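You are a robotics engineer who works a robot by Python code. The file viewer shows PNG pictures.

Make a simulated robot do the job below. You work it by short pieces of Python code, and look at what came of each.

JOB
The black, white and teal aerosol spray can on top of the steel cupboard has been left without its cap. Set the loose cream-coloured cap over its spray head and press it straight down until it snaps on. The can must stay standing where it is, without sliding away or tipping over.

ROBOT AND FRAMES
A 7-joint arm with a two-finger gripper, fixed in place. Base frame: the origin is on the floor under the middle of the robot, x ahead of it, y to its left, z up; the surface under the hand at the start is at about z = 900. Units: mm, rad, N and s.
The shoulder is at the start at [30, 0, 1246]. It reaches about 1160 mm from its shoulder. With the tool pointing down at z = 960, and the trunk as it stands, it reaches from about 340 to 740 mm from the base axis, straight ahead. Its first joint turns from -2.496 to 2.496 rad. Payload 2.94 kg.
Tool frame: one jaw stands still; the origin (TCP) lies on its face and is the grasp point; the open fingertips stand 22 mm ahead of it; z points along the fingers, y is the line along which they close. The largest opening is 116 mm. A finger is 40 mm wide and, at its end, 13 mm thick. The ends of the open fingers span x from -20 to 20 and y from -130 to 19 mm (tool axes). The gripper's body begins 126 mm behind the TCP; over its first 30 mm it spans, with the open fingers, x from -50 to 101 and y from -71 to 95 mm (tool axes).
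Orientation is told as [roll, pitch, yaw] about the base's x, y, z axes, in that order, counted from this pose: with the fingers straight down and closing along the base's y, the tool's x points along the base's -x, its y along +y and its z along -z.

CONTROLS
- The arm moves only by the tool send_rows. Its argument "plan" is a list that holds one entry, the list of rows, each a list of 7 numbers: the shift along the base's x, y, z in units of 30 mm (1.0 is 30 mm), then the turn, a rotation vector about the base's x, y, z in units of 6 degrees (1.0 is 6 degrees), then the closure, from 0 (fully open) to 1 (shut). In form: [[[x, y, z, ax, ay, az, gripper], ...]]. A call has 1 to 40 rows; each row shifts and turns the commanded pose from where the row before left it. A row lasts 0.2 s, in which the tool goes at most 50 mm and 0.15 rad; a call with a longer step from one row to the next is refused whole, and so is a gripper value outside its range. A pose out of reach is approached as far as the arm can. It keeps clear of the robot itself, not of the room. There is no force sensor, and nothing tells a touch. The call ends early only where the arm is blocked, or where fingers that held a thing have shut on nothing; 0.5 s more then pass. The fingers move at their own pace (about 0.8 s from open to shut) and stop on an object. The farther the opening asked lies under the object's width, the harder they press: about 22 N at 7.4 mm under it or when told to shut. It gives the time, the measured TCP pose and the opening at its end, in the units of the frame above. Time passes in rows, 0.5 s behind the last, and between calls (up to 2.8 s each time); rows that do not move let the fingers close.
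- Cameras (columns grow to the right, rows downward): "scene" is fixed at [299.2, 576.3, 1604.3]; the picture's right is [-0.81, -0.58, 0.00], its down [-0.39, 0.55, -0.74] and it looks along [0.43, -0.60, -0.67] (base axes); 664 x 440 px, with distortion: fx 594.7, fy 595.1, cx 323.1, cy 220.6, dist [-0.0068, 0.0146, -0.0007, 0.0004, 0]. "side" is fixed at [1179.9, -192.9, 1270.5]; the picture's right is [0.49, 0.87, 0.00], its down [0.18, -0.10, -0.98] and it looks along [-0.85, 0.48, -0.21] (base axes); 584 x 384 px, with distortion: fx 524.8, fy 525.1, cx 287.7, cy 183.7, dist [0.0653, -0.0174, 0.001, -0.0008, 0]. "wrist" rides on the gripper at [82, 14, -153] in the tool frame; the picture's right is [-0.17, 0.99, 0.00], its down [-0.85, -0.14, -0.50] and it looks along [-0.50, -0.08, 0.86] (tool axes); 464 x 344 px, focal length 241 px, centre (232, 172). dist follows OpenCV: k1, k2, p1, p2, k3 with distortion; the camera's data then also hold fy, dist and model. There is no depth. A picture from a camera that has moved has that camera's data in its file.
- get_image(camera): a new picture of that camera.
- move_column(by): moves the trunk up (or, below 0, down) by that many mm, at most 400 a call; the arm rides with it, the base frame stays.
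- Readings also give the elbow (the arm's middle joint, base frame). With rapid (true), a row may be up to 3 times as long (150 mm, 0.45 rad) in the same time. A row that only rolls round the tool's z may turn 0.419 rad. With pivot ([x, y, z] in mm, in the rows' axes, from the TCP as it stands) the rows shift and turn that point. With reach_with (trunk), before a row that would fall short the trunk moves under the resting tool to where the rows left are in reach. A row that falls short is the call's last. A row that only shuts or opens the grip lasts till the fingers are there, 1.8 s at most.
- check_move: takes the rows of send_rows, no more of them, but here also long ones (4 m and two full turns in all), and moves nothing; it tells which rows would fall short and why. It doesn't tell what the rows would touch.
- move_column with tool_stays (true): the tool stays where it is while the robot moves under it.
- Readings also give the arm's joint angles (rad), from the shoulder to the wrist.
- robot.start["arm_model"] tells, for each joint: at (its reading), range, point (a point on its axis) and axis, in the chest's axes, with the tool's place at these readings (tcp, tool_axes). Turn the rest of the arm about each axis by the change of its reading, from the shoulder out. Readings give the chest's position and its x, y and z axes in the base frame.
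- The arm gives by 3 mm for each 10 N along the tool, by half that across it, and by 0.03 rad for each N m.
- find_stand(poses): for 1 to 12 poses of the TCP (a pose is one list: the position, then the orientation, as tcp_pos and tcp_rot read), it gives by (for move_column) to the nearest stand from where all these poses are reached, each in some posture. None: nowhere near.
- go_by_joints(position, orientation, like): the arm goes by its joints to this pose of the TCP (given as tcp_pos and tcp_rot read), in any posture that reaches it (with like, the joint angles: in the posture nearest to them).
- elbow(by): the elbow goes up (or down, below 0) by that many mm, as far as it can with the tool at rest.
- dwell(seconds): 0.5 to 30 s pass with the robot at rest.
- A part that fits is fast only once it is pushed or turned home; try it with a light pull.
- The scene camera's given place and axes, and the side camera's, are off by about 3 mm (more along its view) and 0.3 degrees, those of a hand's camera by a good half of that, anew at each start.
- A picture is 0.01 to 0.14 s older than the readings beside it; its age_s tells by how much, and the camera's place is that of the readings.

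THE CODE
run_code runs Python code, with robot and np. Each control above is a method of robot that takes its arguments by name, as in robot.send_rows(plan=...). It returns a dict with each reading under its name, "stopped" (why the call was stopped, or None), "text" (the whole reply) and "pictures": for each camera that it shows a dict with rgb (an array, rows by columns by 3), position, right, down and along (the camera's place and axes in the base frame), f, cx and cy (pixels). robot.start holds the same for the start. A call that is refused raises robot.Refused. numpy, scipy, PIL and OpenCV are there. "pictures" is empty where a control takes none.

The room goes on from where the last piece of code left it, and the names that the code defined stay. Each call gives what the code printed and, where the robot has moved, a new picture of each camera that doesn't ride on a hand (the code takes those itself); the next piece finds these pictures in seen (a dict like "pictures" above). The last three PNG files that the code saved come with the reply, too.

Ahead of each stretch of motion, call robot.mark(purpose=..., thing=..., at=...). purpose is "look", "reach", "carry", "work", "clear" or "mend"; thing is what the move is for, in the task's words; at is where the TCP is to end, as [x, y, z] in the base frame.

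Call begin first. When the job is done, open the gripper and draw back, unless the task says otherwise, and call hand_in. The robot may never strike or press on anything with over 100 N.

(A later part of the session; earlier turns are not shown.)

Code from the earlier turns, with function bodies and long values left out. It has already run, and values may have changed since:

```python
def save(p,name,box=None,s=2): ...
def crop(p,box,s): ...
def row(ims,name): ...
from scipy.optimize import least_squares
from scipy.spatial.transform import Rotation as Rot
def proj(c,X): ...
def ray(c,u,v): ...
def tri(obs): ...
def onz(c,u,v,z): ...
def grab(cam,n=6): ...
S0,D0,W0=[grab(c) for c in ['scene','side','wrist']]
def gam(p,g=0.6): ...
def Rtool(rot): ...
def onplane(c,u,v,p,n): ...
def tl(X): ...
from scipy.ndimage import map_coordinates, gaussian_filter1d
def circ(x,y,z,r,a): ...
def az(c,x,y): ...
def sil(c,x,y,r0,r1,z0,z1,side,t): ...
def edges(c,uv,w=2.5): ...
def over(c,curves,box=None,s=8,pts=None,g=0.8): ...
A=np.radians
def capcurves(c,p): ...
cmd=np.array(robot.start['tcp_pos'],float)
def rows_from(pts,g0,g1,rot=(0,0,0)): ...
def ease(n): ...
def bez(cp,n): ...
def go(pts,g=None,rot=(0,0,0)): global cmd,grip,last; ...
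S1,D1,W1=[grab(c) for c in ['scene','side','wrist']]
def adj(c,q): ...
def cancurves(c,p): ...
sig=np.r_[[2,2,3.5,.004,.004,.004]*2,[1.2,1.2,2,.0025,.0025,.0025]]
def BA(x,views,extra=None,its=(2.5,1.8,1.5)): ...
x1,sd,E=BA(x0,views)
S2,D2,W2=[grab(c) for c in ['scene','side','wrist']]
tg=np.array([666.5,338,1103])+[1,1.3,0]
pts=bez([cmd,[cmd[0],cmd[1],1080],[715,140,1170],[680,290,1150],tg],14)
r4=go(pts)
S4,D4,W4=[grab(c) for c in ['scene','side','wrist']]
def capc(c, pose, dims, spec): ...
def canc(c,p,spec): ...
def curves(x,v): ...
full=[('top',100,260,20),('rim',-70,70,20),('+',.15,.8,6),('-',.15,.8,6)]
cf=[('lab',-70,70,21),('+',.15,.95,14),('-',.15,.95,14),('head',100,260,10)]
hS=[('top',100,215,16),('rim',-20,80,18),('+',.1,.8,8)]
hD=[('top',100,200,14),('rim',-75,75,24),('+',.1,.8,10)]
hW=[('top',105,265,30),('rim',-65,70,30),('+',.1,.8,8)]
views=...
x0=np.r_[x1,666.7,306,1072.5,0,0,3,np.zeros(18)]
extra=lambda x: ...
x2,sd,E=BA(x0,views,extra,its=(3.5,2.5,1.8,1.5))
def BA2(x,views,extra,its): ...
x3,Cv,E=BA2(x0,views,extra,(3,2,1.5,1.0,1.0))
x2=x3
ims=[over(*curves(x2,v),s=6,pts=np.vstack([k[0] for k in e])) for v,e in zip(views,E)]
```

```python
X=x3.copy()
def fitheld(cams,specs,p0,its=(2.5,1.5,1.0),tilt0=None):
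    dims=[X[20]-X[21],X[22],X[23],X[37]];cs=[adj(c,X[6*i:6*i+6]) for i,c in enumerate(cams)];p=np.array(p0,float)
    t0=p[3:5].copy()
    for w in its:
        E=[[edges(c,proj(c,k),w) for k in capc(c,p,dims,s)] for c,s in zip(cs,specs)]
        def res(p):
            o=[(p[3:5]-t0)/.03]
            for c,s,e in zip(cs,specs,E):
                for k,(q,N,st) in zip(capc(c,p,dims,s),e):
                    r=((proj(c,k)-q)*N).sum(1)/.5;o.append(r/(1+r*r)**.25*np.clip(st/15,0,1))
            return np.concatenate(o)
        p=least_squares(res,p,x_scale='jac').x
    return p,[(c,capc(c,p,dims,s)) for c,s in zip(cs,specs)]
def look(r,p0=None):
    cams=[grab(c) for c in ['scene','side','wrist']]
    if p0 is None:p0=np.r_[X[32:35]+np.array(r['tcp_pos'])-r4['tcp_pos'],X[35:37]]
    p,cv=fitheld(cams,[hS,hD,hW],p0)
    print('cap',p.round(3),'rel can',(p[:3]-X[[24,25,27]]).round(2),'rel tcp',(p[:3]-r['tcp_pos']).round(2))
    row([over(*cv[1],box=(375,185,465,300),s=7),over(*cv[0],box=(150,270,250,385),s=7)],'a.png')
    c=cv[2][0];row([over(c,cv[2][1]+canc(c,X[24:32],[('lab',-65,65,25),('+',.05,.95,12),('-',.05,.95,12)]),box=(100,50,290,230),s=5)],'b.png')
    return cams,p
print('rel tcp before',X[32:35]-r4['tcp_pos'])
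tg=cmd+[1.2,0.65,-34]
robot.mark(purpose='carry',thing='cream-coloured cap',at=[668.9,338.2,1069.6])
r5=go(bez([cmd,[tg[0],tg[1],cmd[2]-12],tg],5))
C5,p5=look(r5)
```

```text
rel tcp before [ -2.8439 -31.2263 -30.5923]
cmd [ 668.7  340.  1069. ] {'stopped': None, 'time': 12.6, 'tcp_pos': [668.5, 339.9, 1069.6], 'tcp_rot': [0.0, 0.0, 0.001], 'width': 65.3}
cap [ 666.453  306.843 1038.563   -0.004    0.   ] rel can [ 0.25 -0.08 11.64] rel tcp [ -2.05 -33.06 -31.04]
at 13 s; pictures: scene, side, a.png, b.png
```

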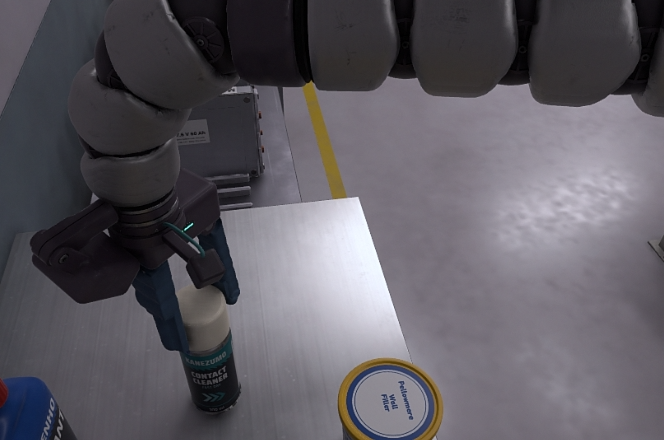

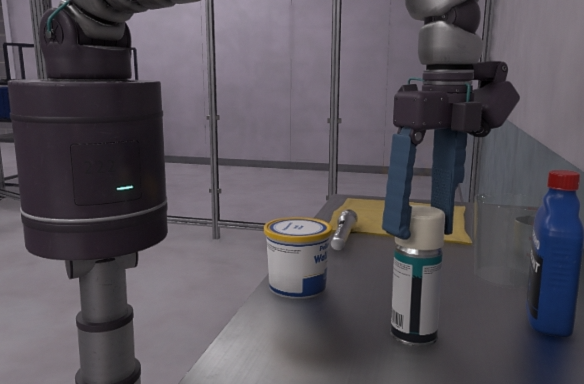

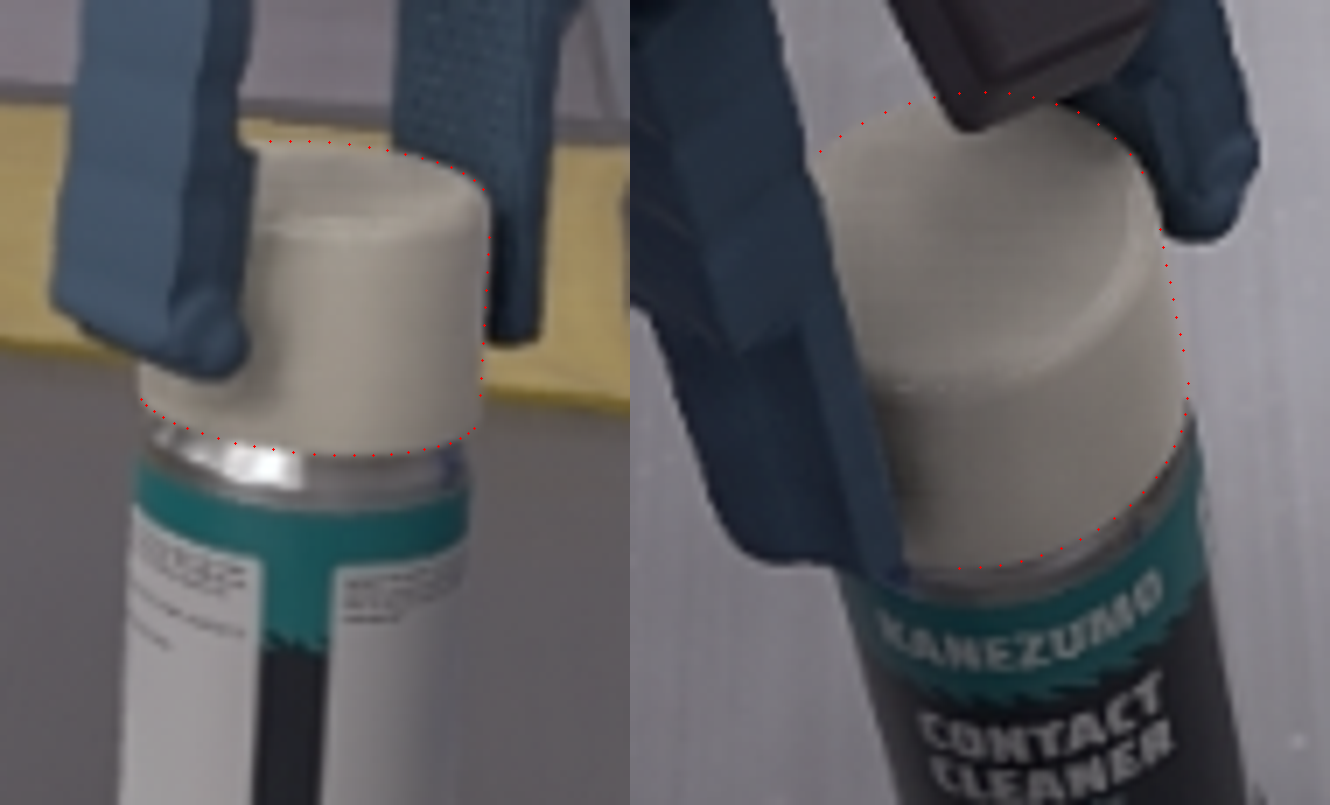

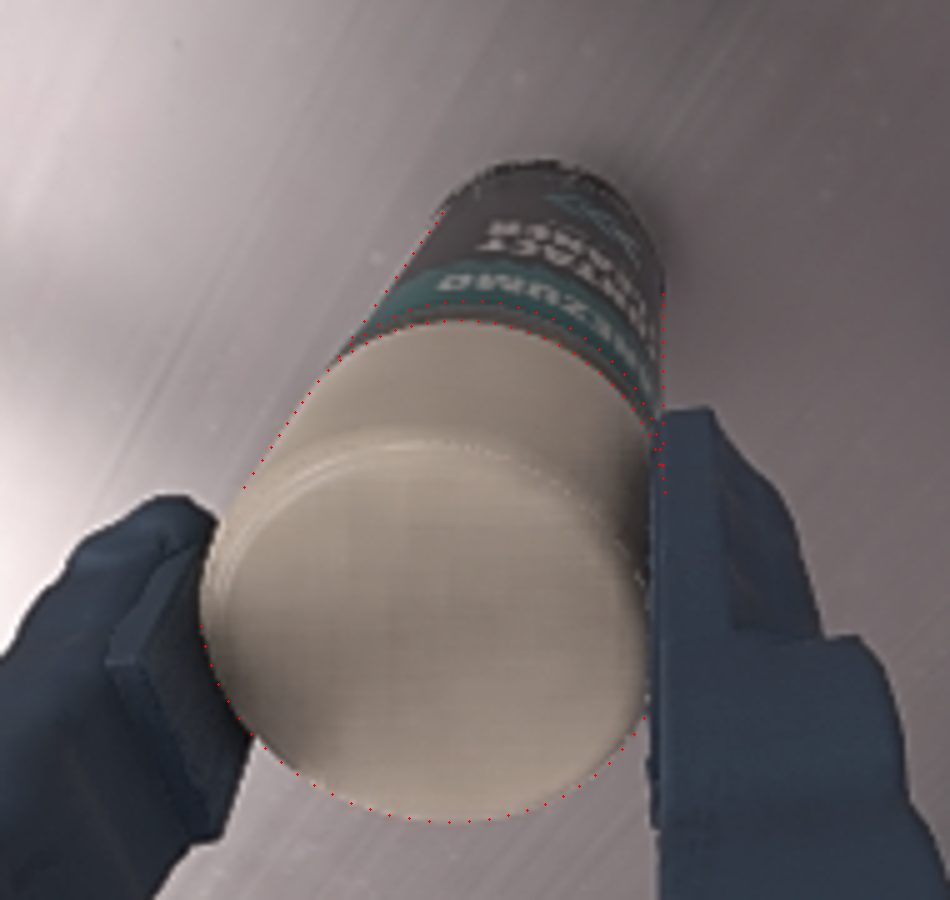

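```python
hS=[('top',100,140,7),('top',185,215,6),('rim',-20,80,18),('+',.1,.8,8)]
robot.mark(purpose='work',thing='cream-coloured cap',at=[668.6,340,1056])
r6=go(bez([cmd,cmd+[0,0,-13]],5))
C6,p6=look(r6)
```

```text
cmd [ 668.7  340.  1056. ] {'stopped': None, 'time': 13.9, 'tcp_pos': [666.2, 339.4, 1063.1], 'tcp_rot': [-0.008, -0.001, 0.005], 'width': 65.3}
cap [ 665.403  306.677 1031.583   -0.005    0.007] rel can [-0.8  -0.25  4.66] rel tcp [ -0.8  -32.72 -31.52]
at 14 s; pictures: scene, side, a.png, b.png
```

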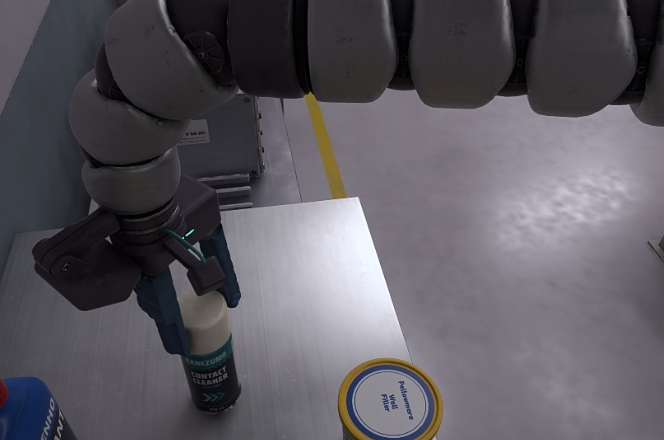

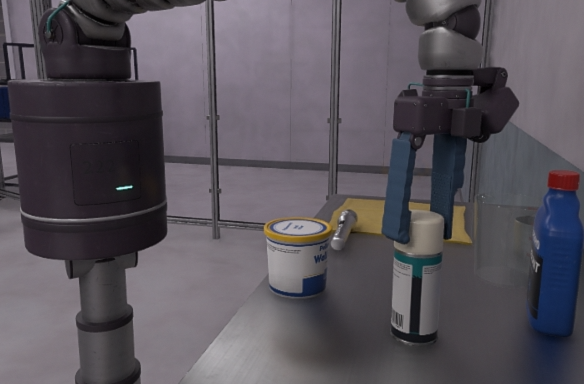

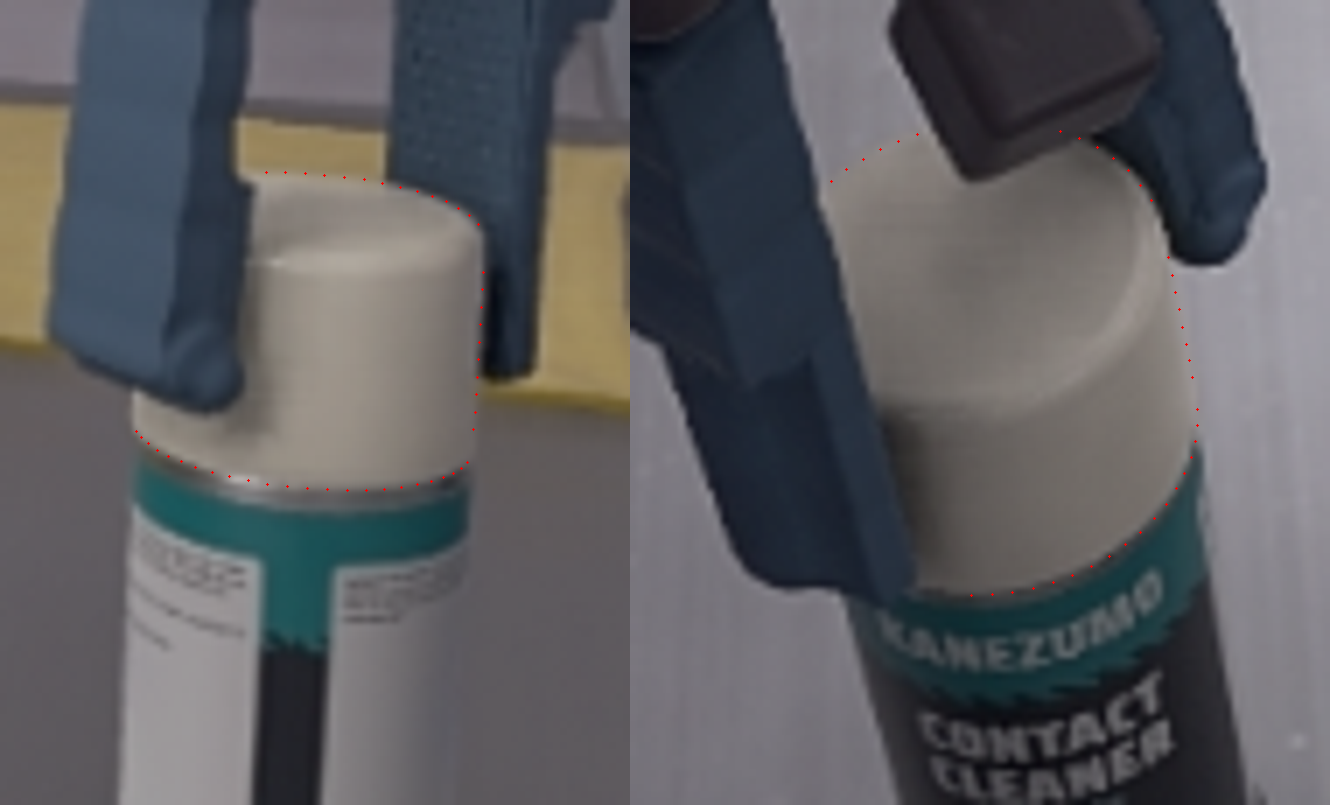

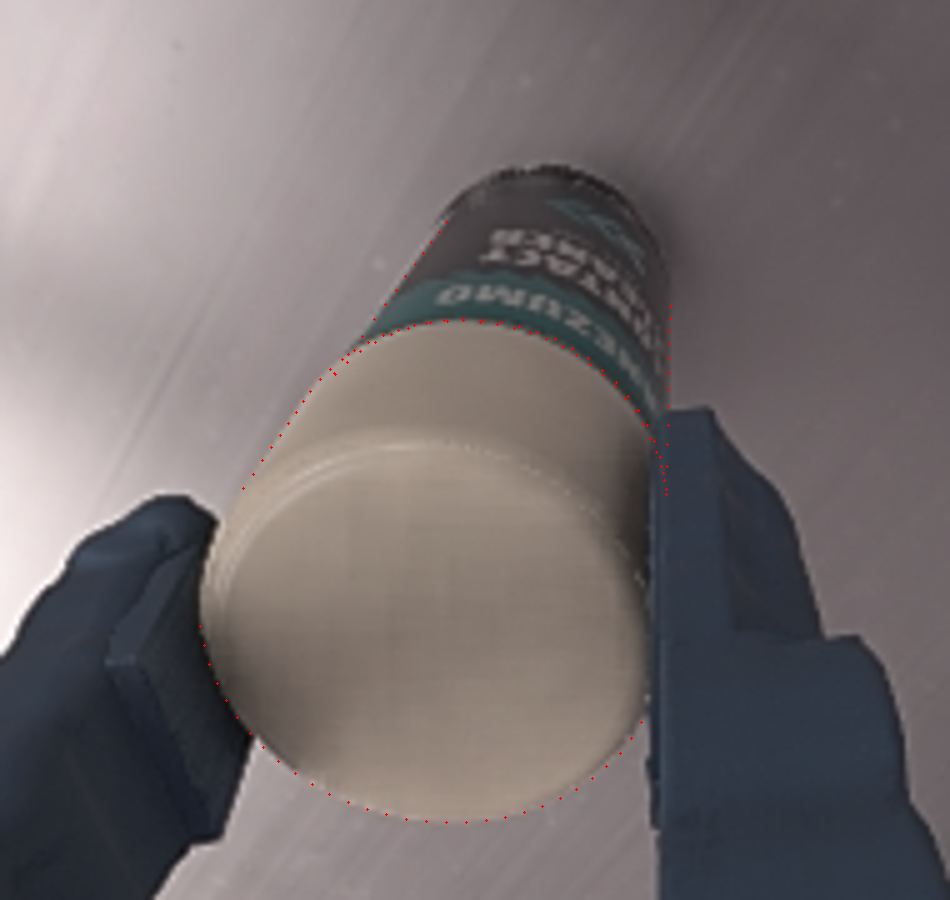

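```python
robot.mark(purpose='work',thing='cream-coloured cap',at=[668,340,1059])
r7=go(bez([cmd,cmd+[0.6,0,-6]],3))
C7,p7=look(r7)
```

```text
cmd [ 669.3  340.  1050. ] {'stopped': None, 'time': 14.7, 'tcp_pos': [667.4, 340.6, 1062.0], 'tcp_rot': [-0.003, 0.0, 0.002], 'width': 65.3}
cap [ 665.358  308.051 1030.7      0.002    0.004] rel can [-0.84  1.13  3.78] rel tcp [ -2.04 -32.55 -31.3 ]
at 15 s; pictures: scene, side, a.png, b.png
```

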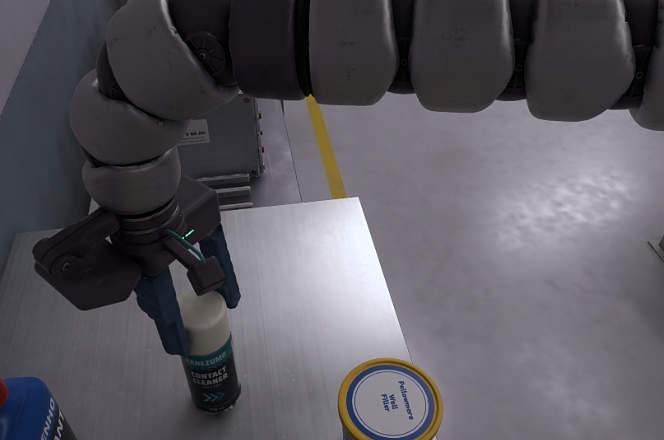

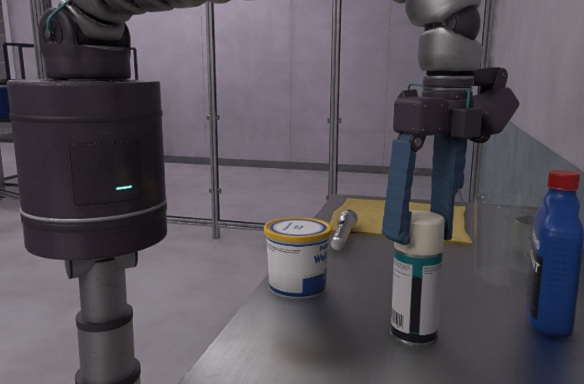

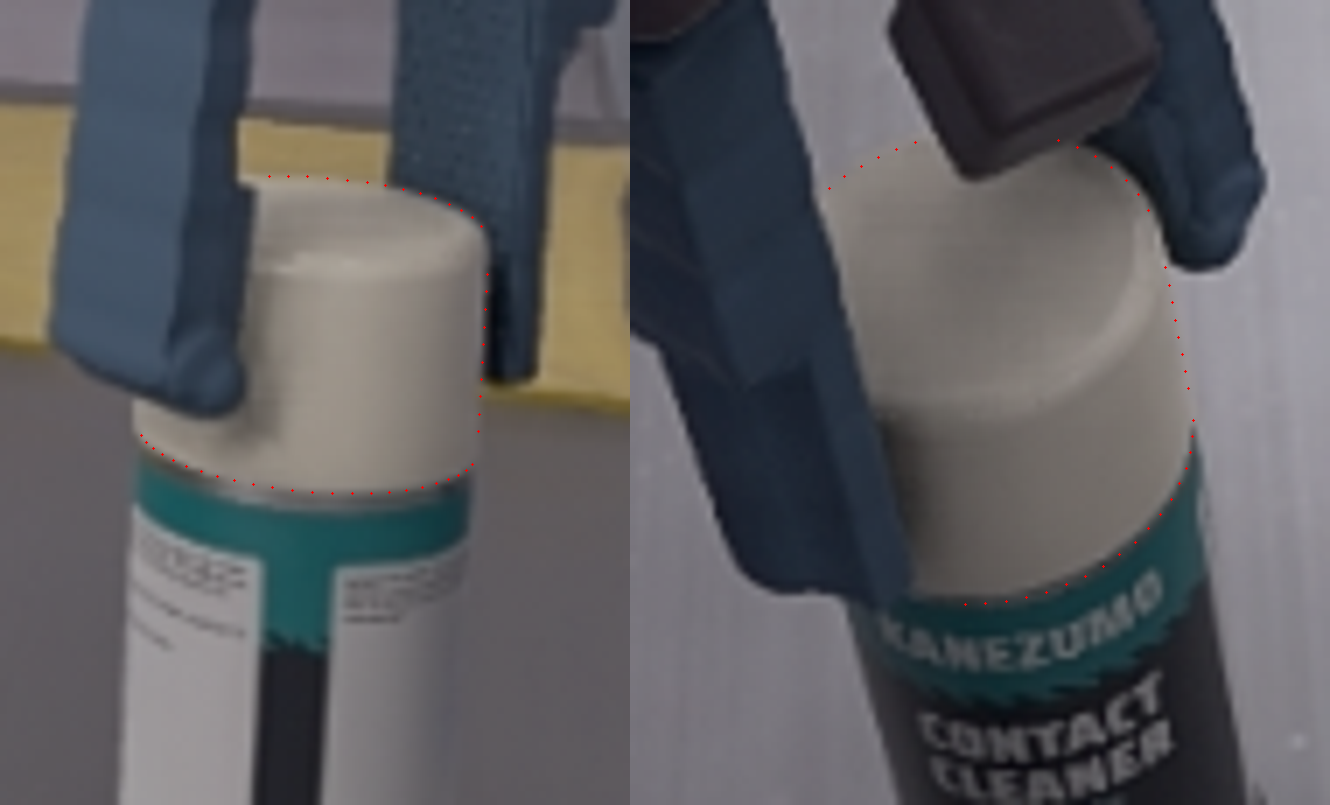

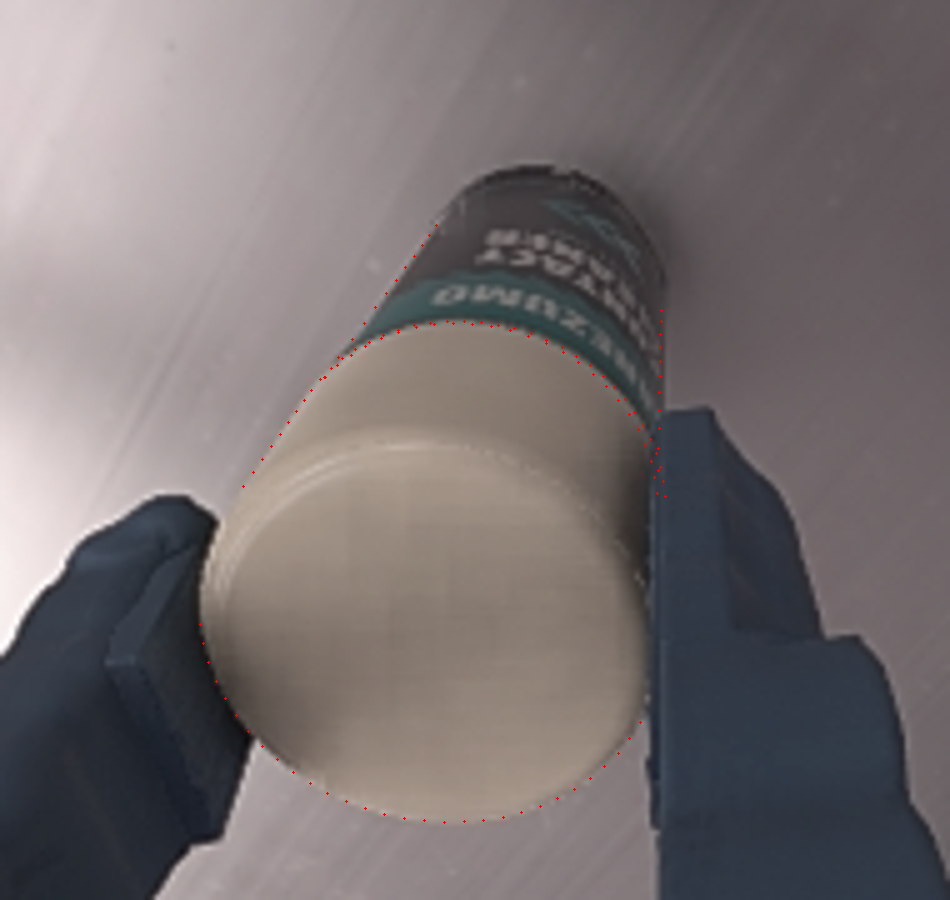

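```python
robot.mark(purpose='work',thing='cream-coloured cap',at=[668,340,1060])
r8=go(bez([cmd,cmd+[0.3,-0.5,-4]],2))
C8,p8=look(r8)
```

```text
cmd [ 669.6  339.4 1046. ] {'stopped': None, 'time': 15.5, 'tcp_pos': [667.9, 338.8, 1059.6], 'tcp_rot': [-0.006, -0.006, 0.001], 'width': 65.6}
cap [ 666.699  307.157 1030.82    -0.005   -0.011] rel can [0.5  0.23 3.9 ] rel tcp [ -1.2  -31.64 -28.78]
at 15 s; pictures: scene, side, a.png, b.png
```

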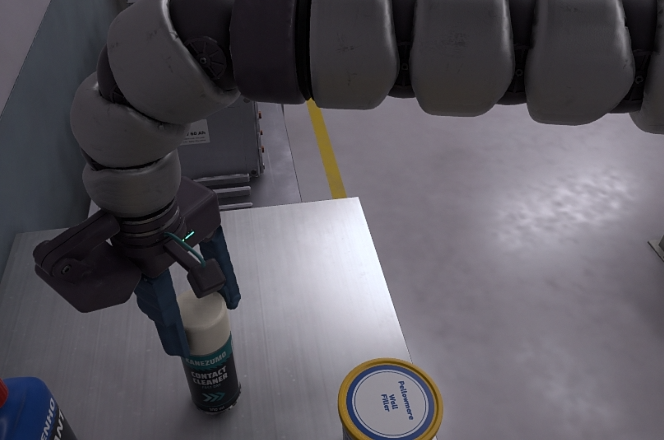

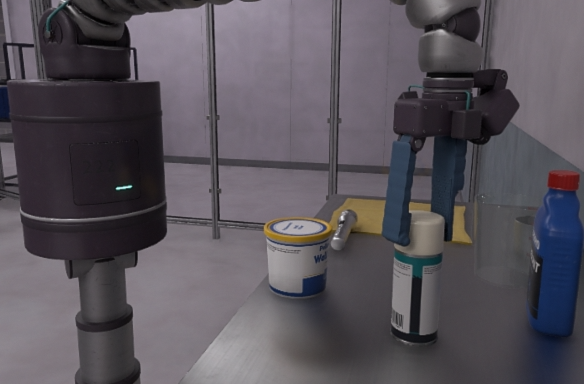

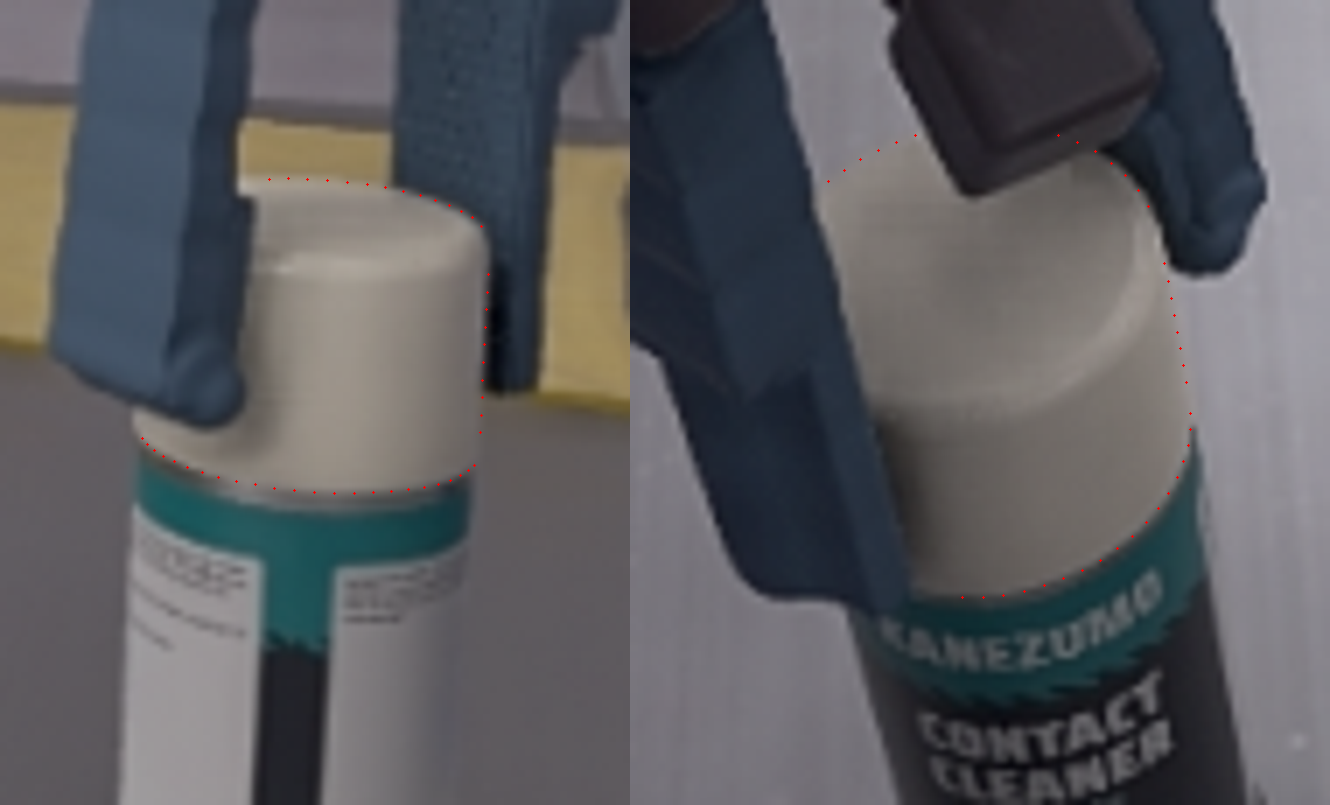

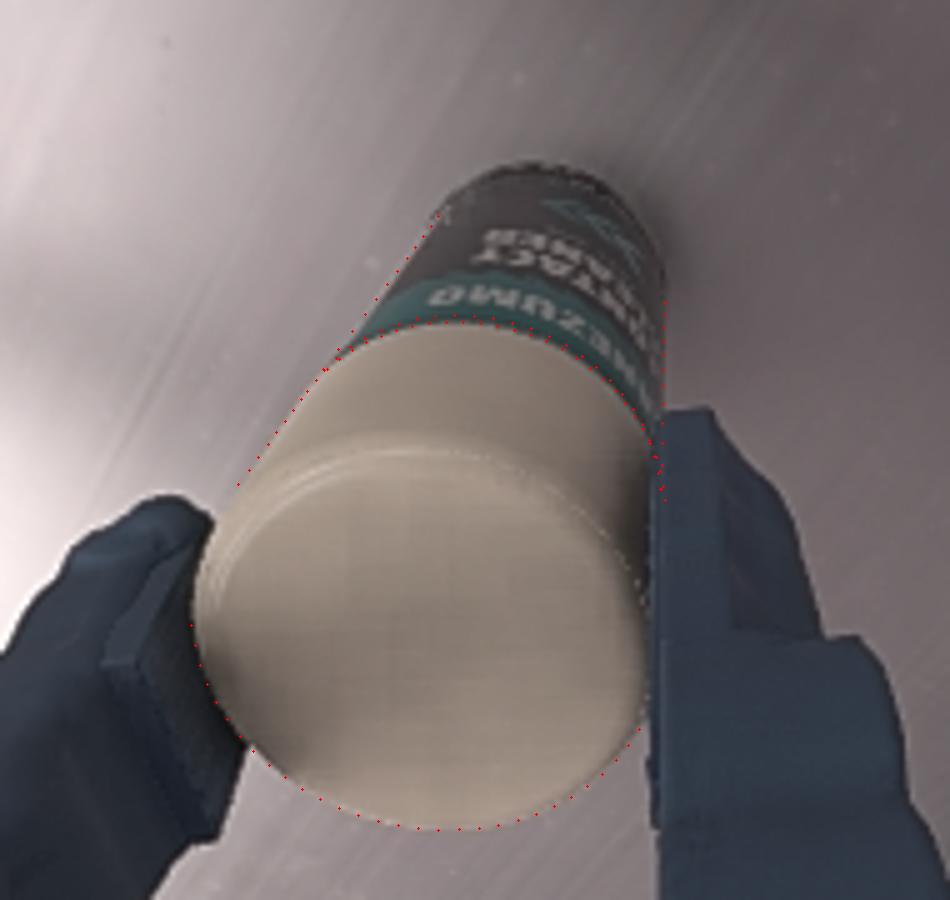

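```python
def canshift(c,ref,box):
    a=ref['fl'].mean(2).astype(np.float32);b=c['fl'].mean(2).astype(np.float32)
    yy,xx=np.mgrid[box[1]:box[3],box[0]:box[2]]
    f=lambda q:(map_coordinates(b,[yy+q[1],xx+q[0]],order=3,output=float)*q[2]+q[3]-a[yy,xx]).ravel()
    return least_squares(f,[0.01,0.01,1,0],diff_step=1e-3).x[:2].round(2)
def canrep(C):print('can shift px: side',canshift(C[1],D0,(394,262,438,338)),'scene',canshift(C[0],S0,(192,365,232,405)))
for C in (C5,C6,C7,C8):canrep(C)
robot.mark(purpose='work',thing='cream-coloured cap',at=[668,339.5,1062.5])
r9=go(bez([cmd,[668.6,339.8,1062.5]],5))
C9,p9=look(r9,p8+[0,0,2.5,0,0]);canrep(C9)
row([crop(gam(c,.8),(380,200,455,352),6) for c in (C8[1],C9[1])],'c.png')
```

```text
can shift px: side [-0.    0.01] scene [0. 0.]
can shift px: side [-0.02  0.02] scene [0.03 0.  ]
can shift px: side [0.03 0.02] scene [-0.03  0.03]
can shift px: side [0.05 0.04] scene [-0.09 -0.01]
cmd [ 668.6  339.8 1062.5] {'stopped': None, 'time': 16.9, 'tcp_pos': [667.9, 338.6, 1061.2], 'tcp_rot': [0.003, -0.001, 0.001], 'width': 65.6}
cap [ 665.37   307.305 1032.825    0.006   -0.002] rel can [-0.83  0.38  5.9 ] rel tcp [ -2.53 -31.29 -28.38]
can shift px: side [-0.89 -1.79] scene [ 0.84 -0.38]
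at 17 s; pictures: scene, side, a.png, b.png, c.png
```

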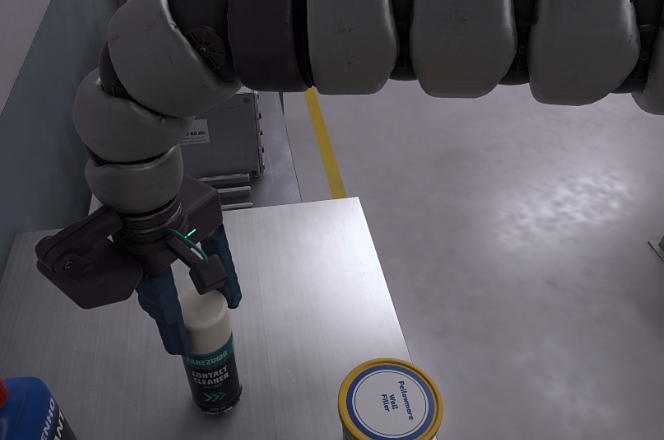

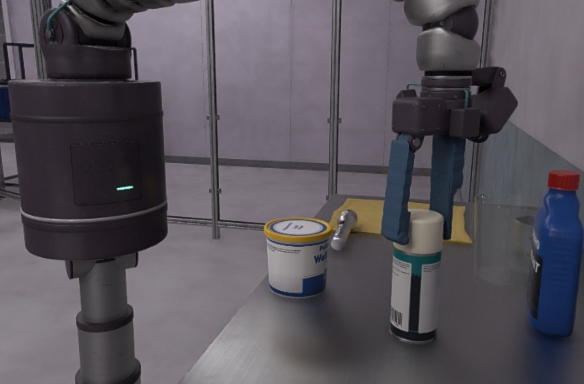

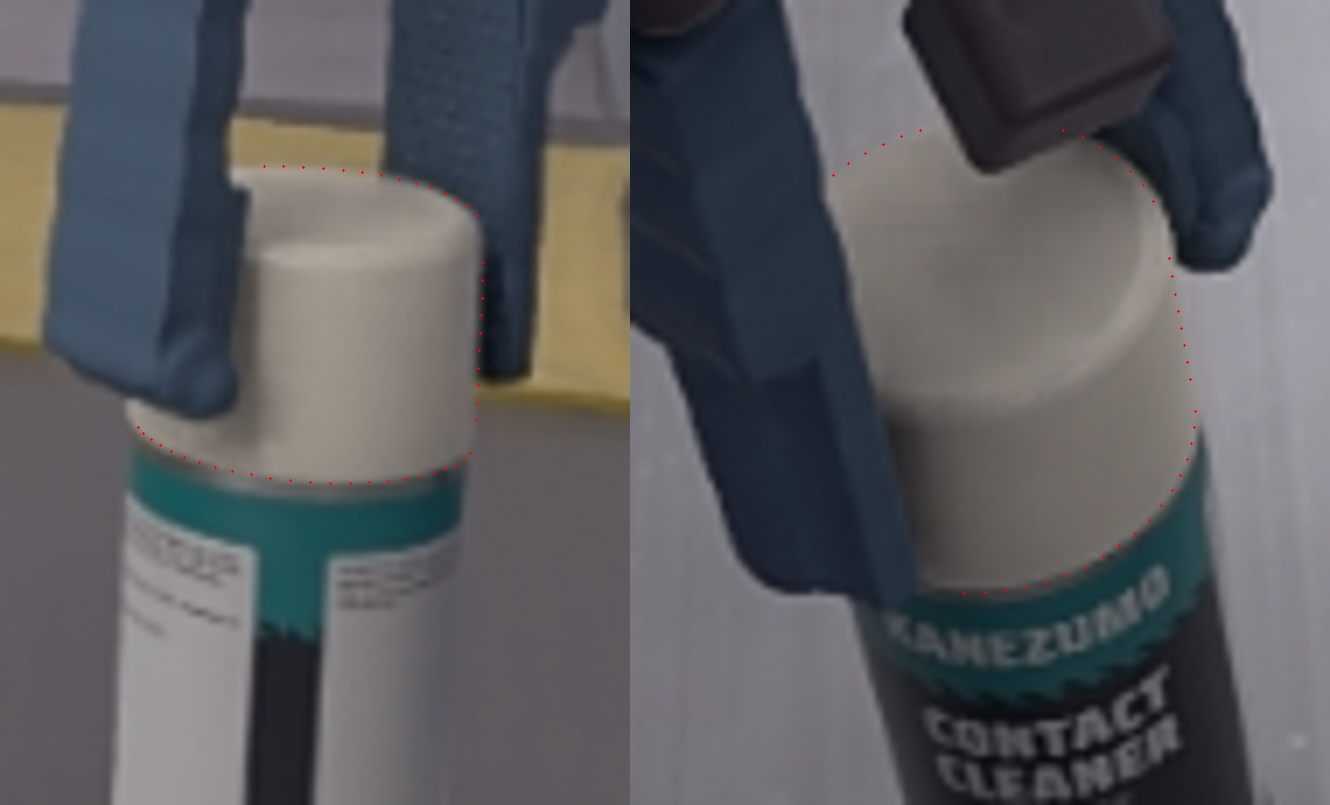

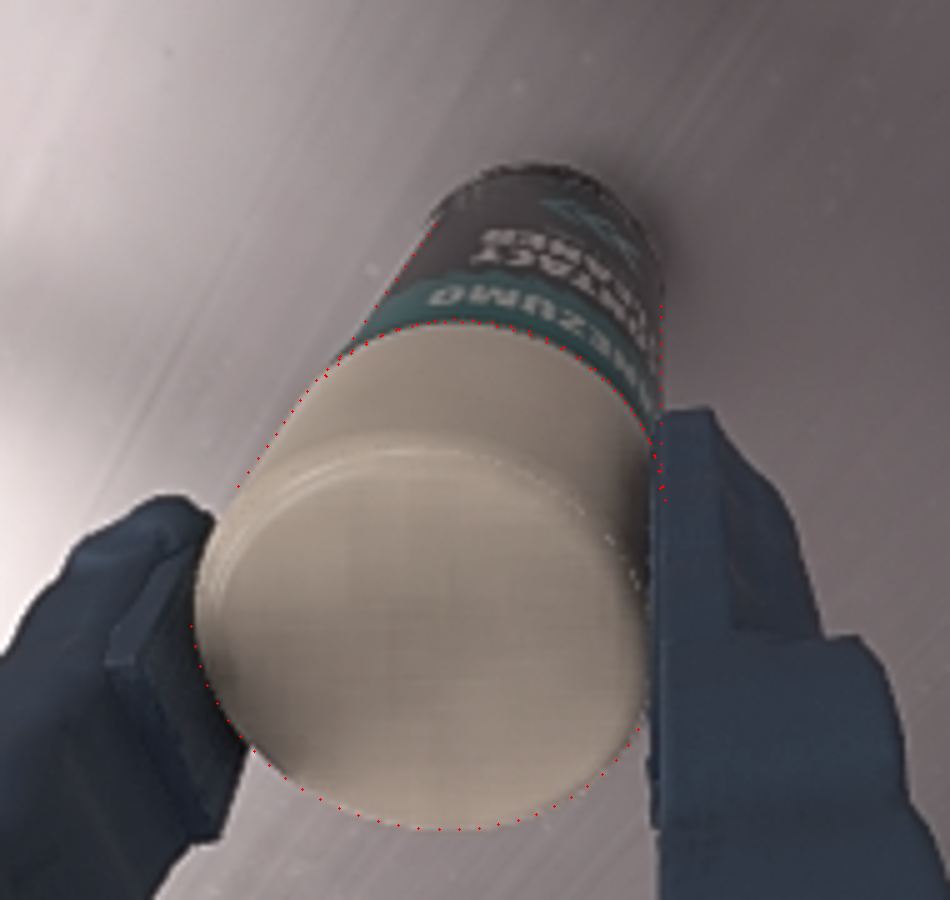

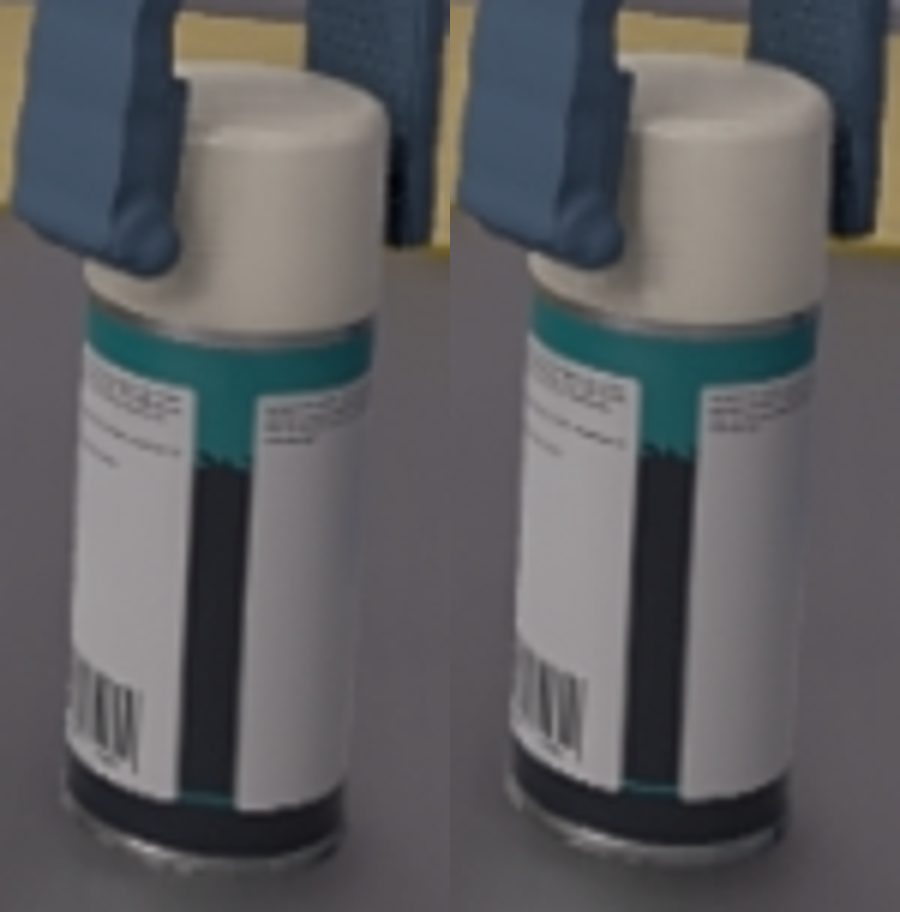

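```python
robot.mark(purpose='work',thing='cream-coloured cap',at=[669,339,1059])
r10=go(bez([cmd,[669.8,339.8,1058.3]],3))
C10=[grab(c,2) for c in ['scene','side']];canrep(C10)
sh=canshift(C10[1],D0,(394,262,438,338))
if abs(sh[1])<0.6:
    robot.mark(purpose='clear',thing='cream-coloured cap',at=[640,335,1200])
    p=bez([cmd+[0,4,2],cmd+[0,8,40],cmd+[0,8,90],[640,335,1200]],7)
    R=[[0,0,0,0,0,0,0.4],[0,0,0,0,0,0,0.25],[0,4/30,2/30,0,0,0,0.2]]+[[float(v) for v in r] for r in rows_from(p,0.2,0.0)]
    for r in R:r[6]=max(0.,r[6])
    r11=robot.send_rows(plan=[R]);cmd=p[-1];grip=0;print(r11['text'])
    C11=[grab(c) for c in ['scene','side','wrist']];canrep(C11)
    pf,cv=fitheld(C11[:2],[full,full],p8);print(pf,pf[:3]-X[[24,25,27]])
    row([crop(gam(C11[1],.8),(380,200,455,352),6),crop(gam(C11[0],.8),(160,275,255,425),6)],'a.png');save(C11[2],'b.png',None,2)
```

```text
cmd [ 669.8  339.8 1058.3] {'stopped': None, 'time': 18.0, 'tcp_pos': [668.2, 339.4, 1060.0], 'tcp_rot': [0.001, 0.003, 0.003], 'width': 65.6}
can shift px: side [-0.58 -0.28] scene [ 0.6  -0.02]
time: 20.7
tcp_pos: [639.5, 333.9, 1201.5]
tcp_rot: [-0.001, -0.004, -0.001]
width: 115.5
joint angles: [-0.538, 0.401, 0.024, 0.084, -0.019, 0.531, 0.494]
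elbow: [438.9, 227.5, 1552.9]
joints allow a turn about the tool's z of: [2.618, -3.665]
trunk travel left (down, up): [-424.0, 66.0]
chest position: [3.4, 2.5, 1329.6]
chest axes: [[1.0, 0.0001, -0.0022], [-0.0001, 1.0, -0.0014], [0.0022, 0.0014, 1.0]]
can shift px: side [-0.88 -0.26] scene [0.61 0.2 ]
[ 665.3096  306.4033 1030.9819   -0.0003   -0.0036] [-0.8928 -0.5207  4.0619]
at 21 s; pictures: scene, side, a.png, b.png
```

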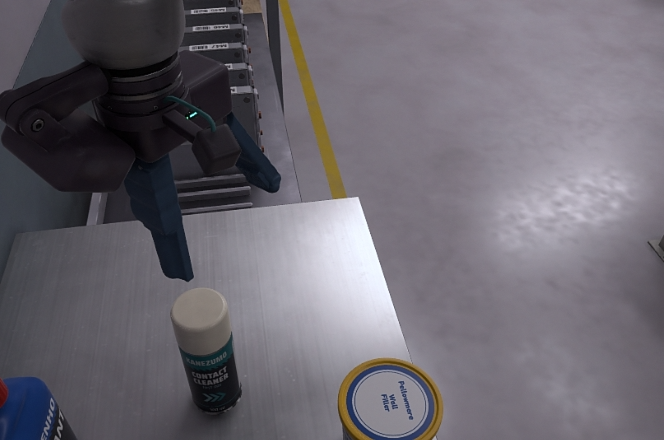

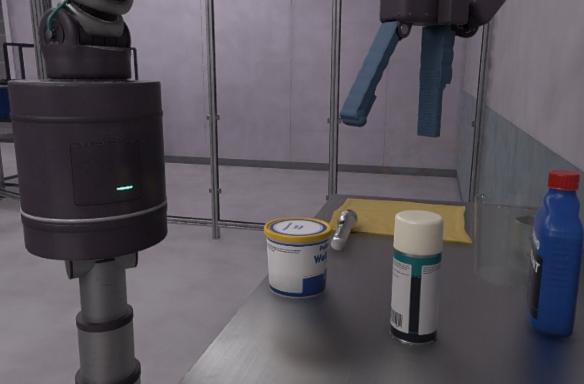

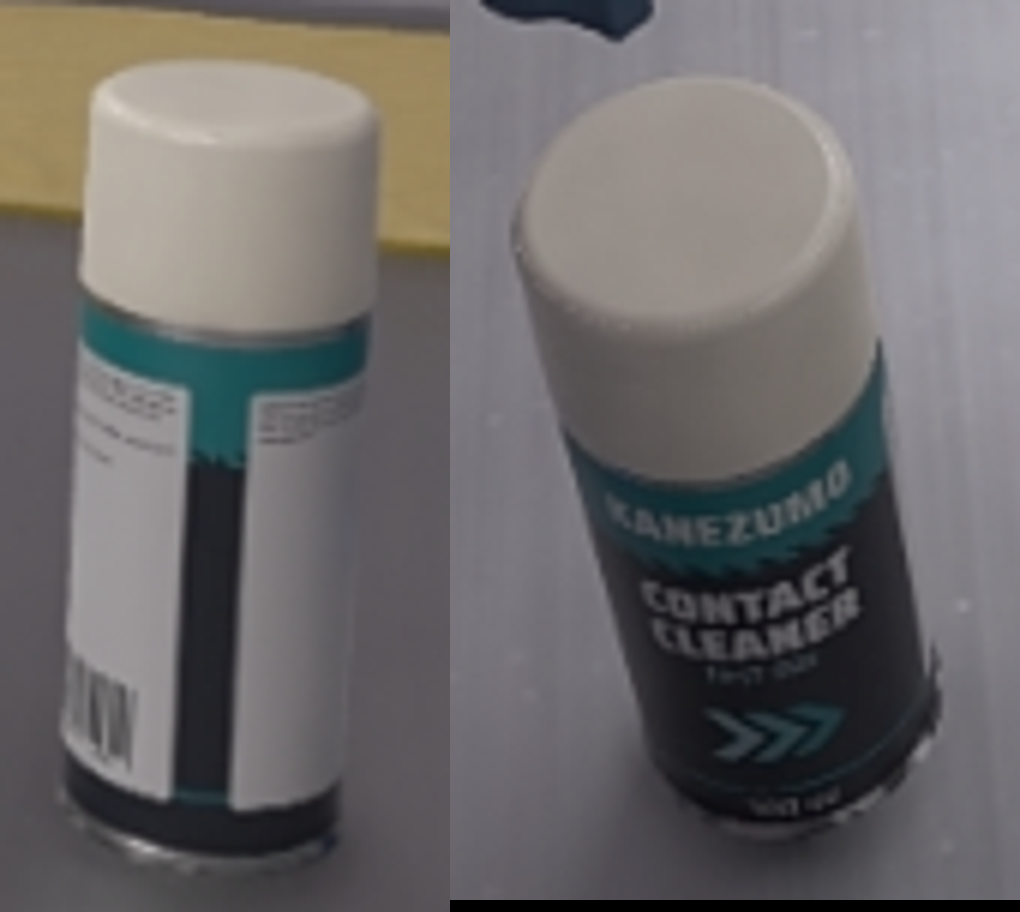

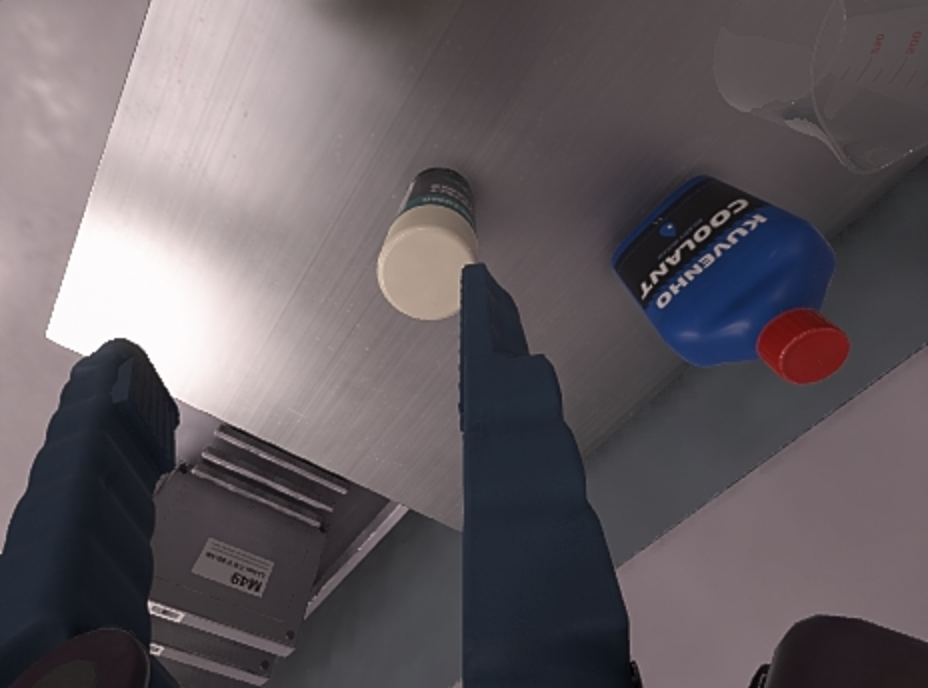

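Request:
hand_in()

```text
Handed in.
```

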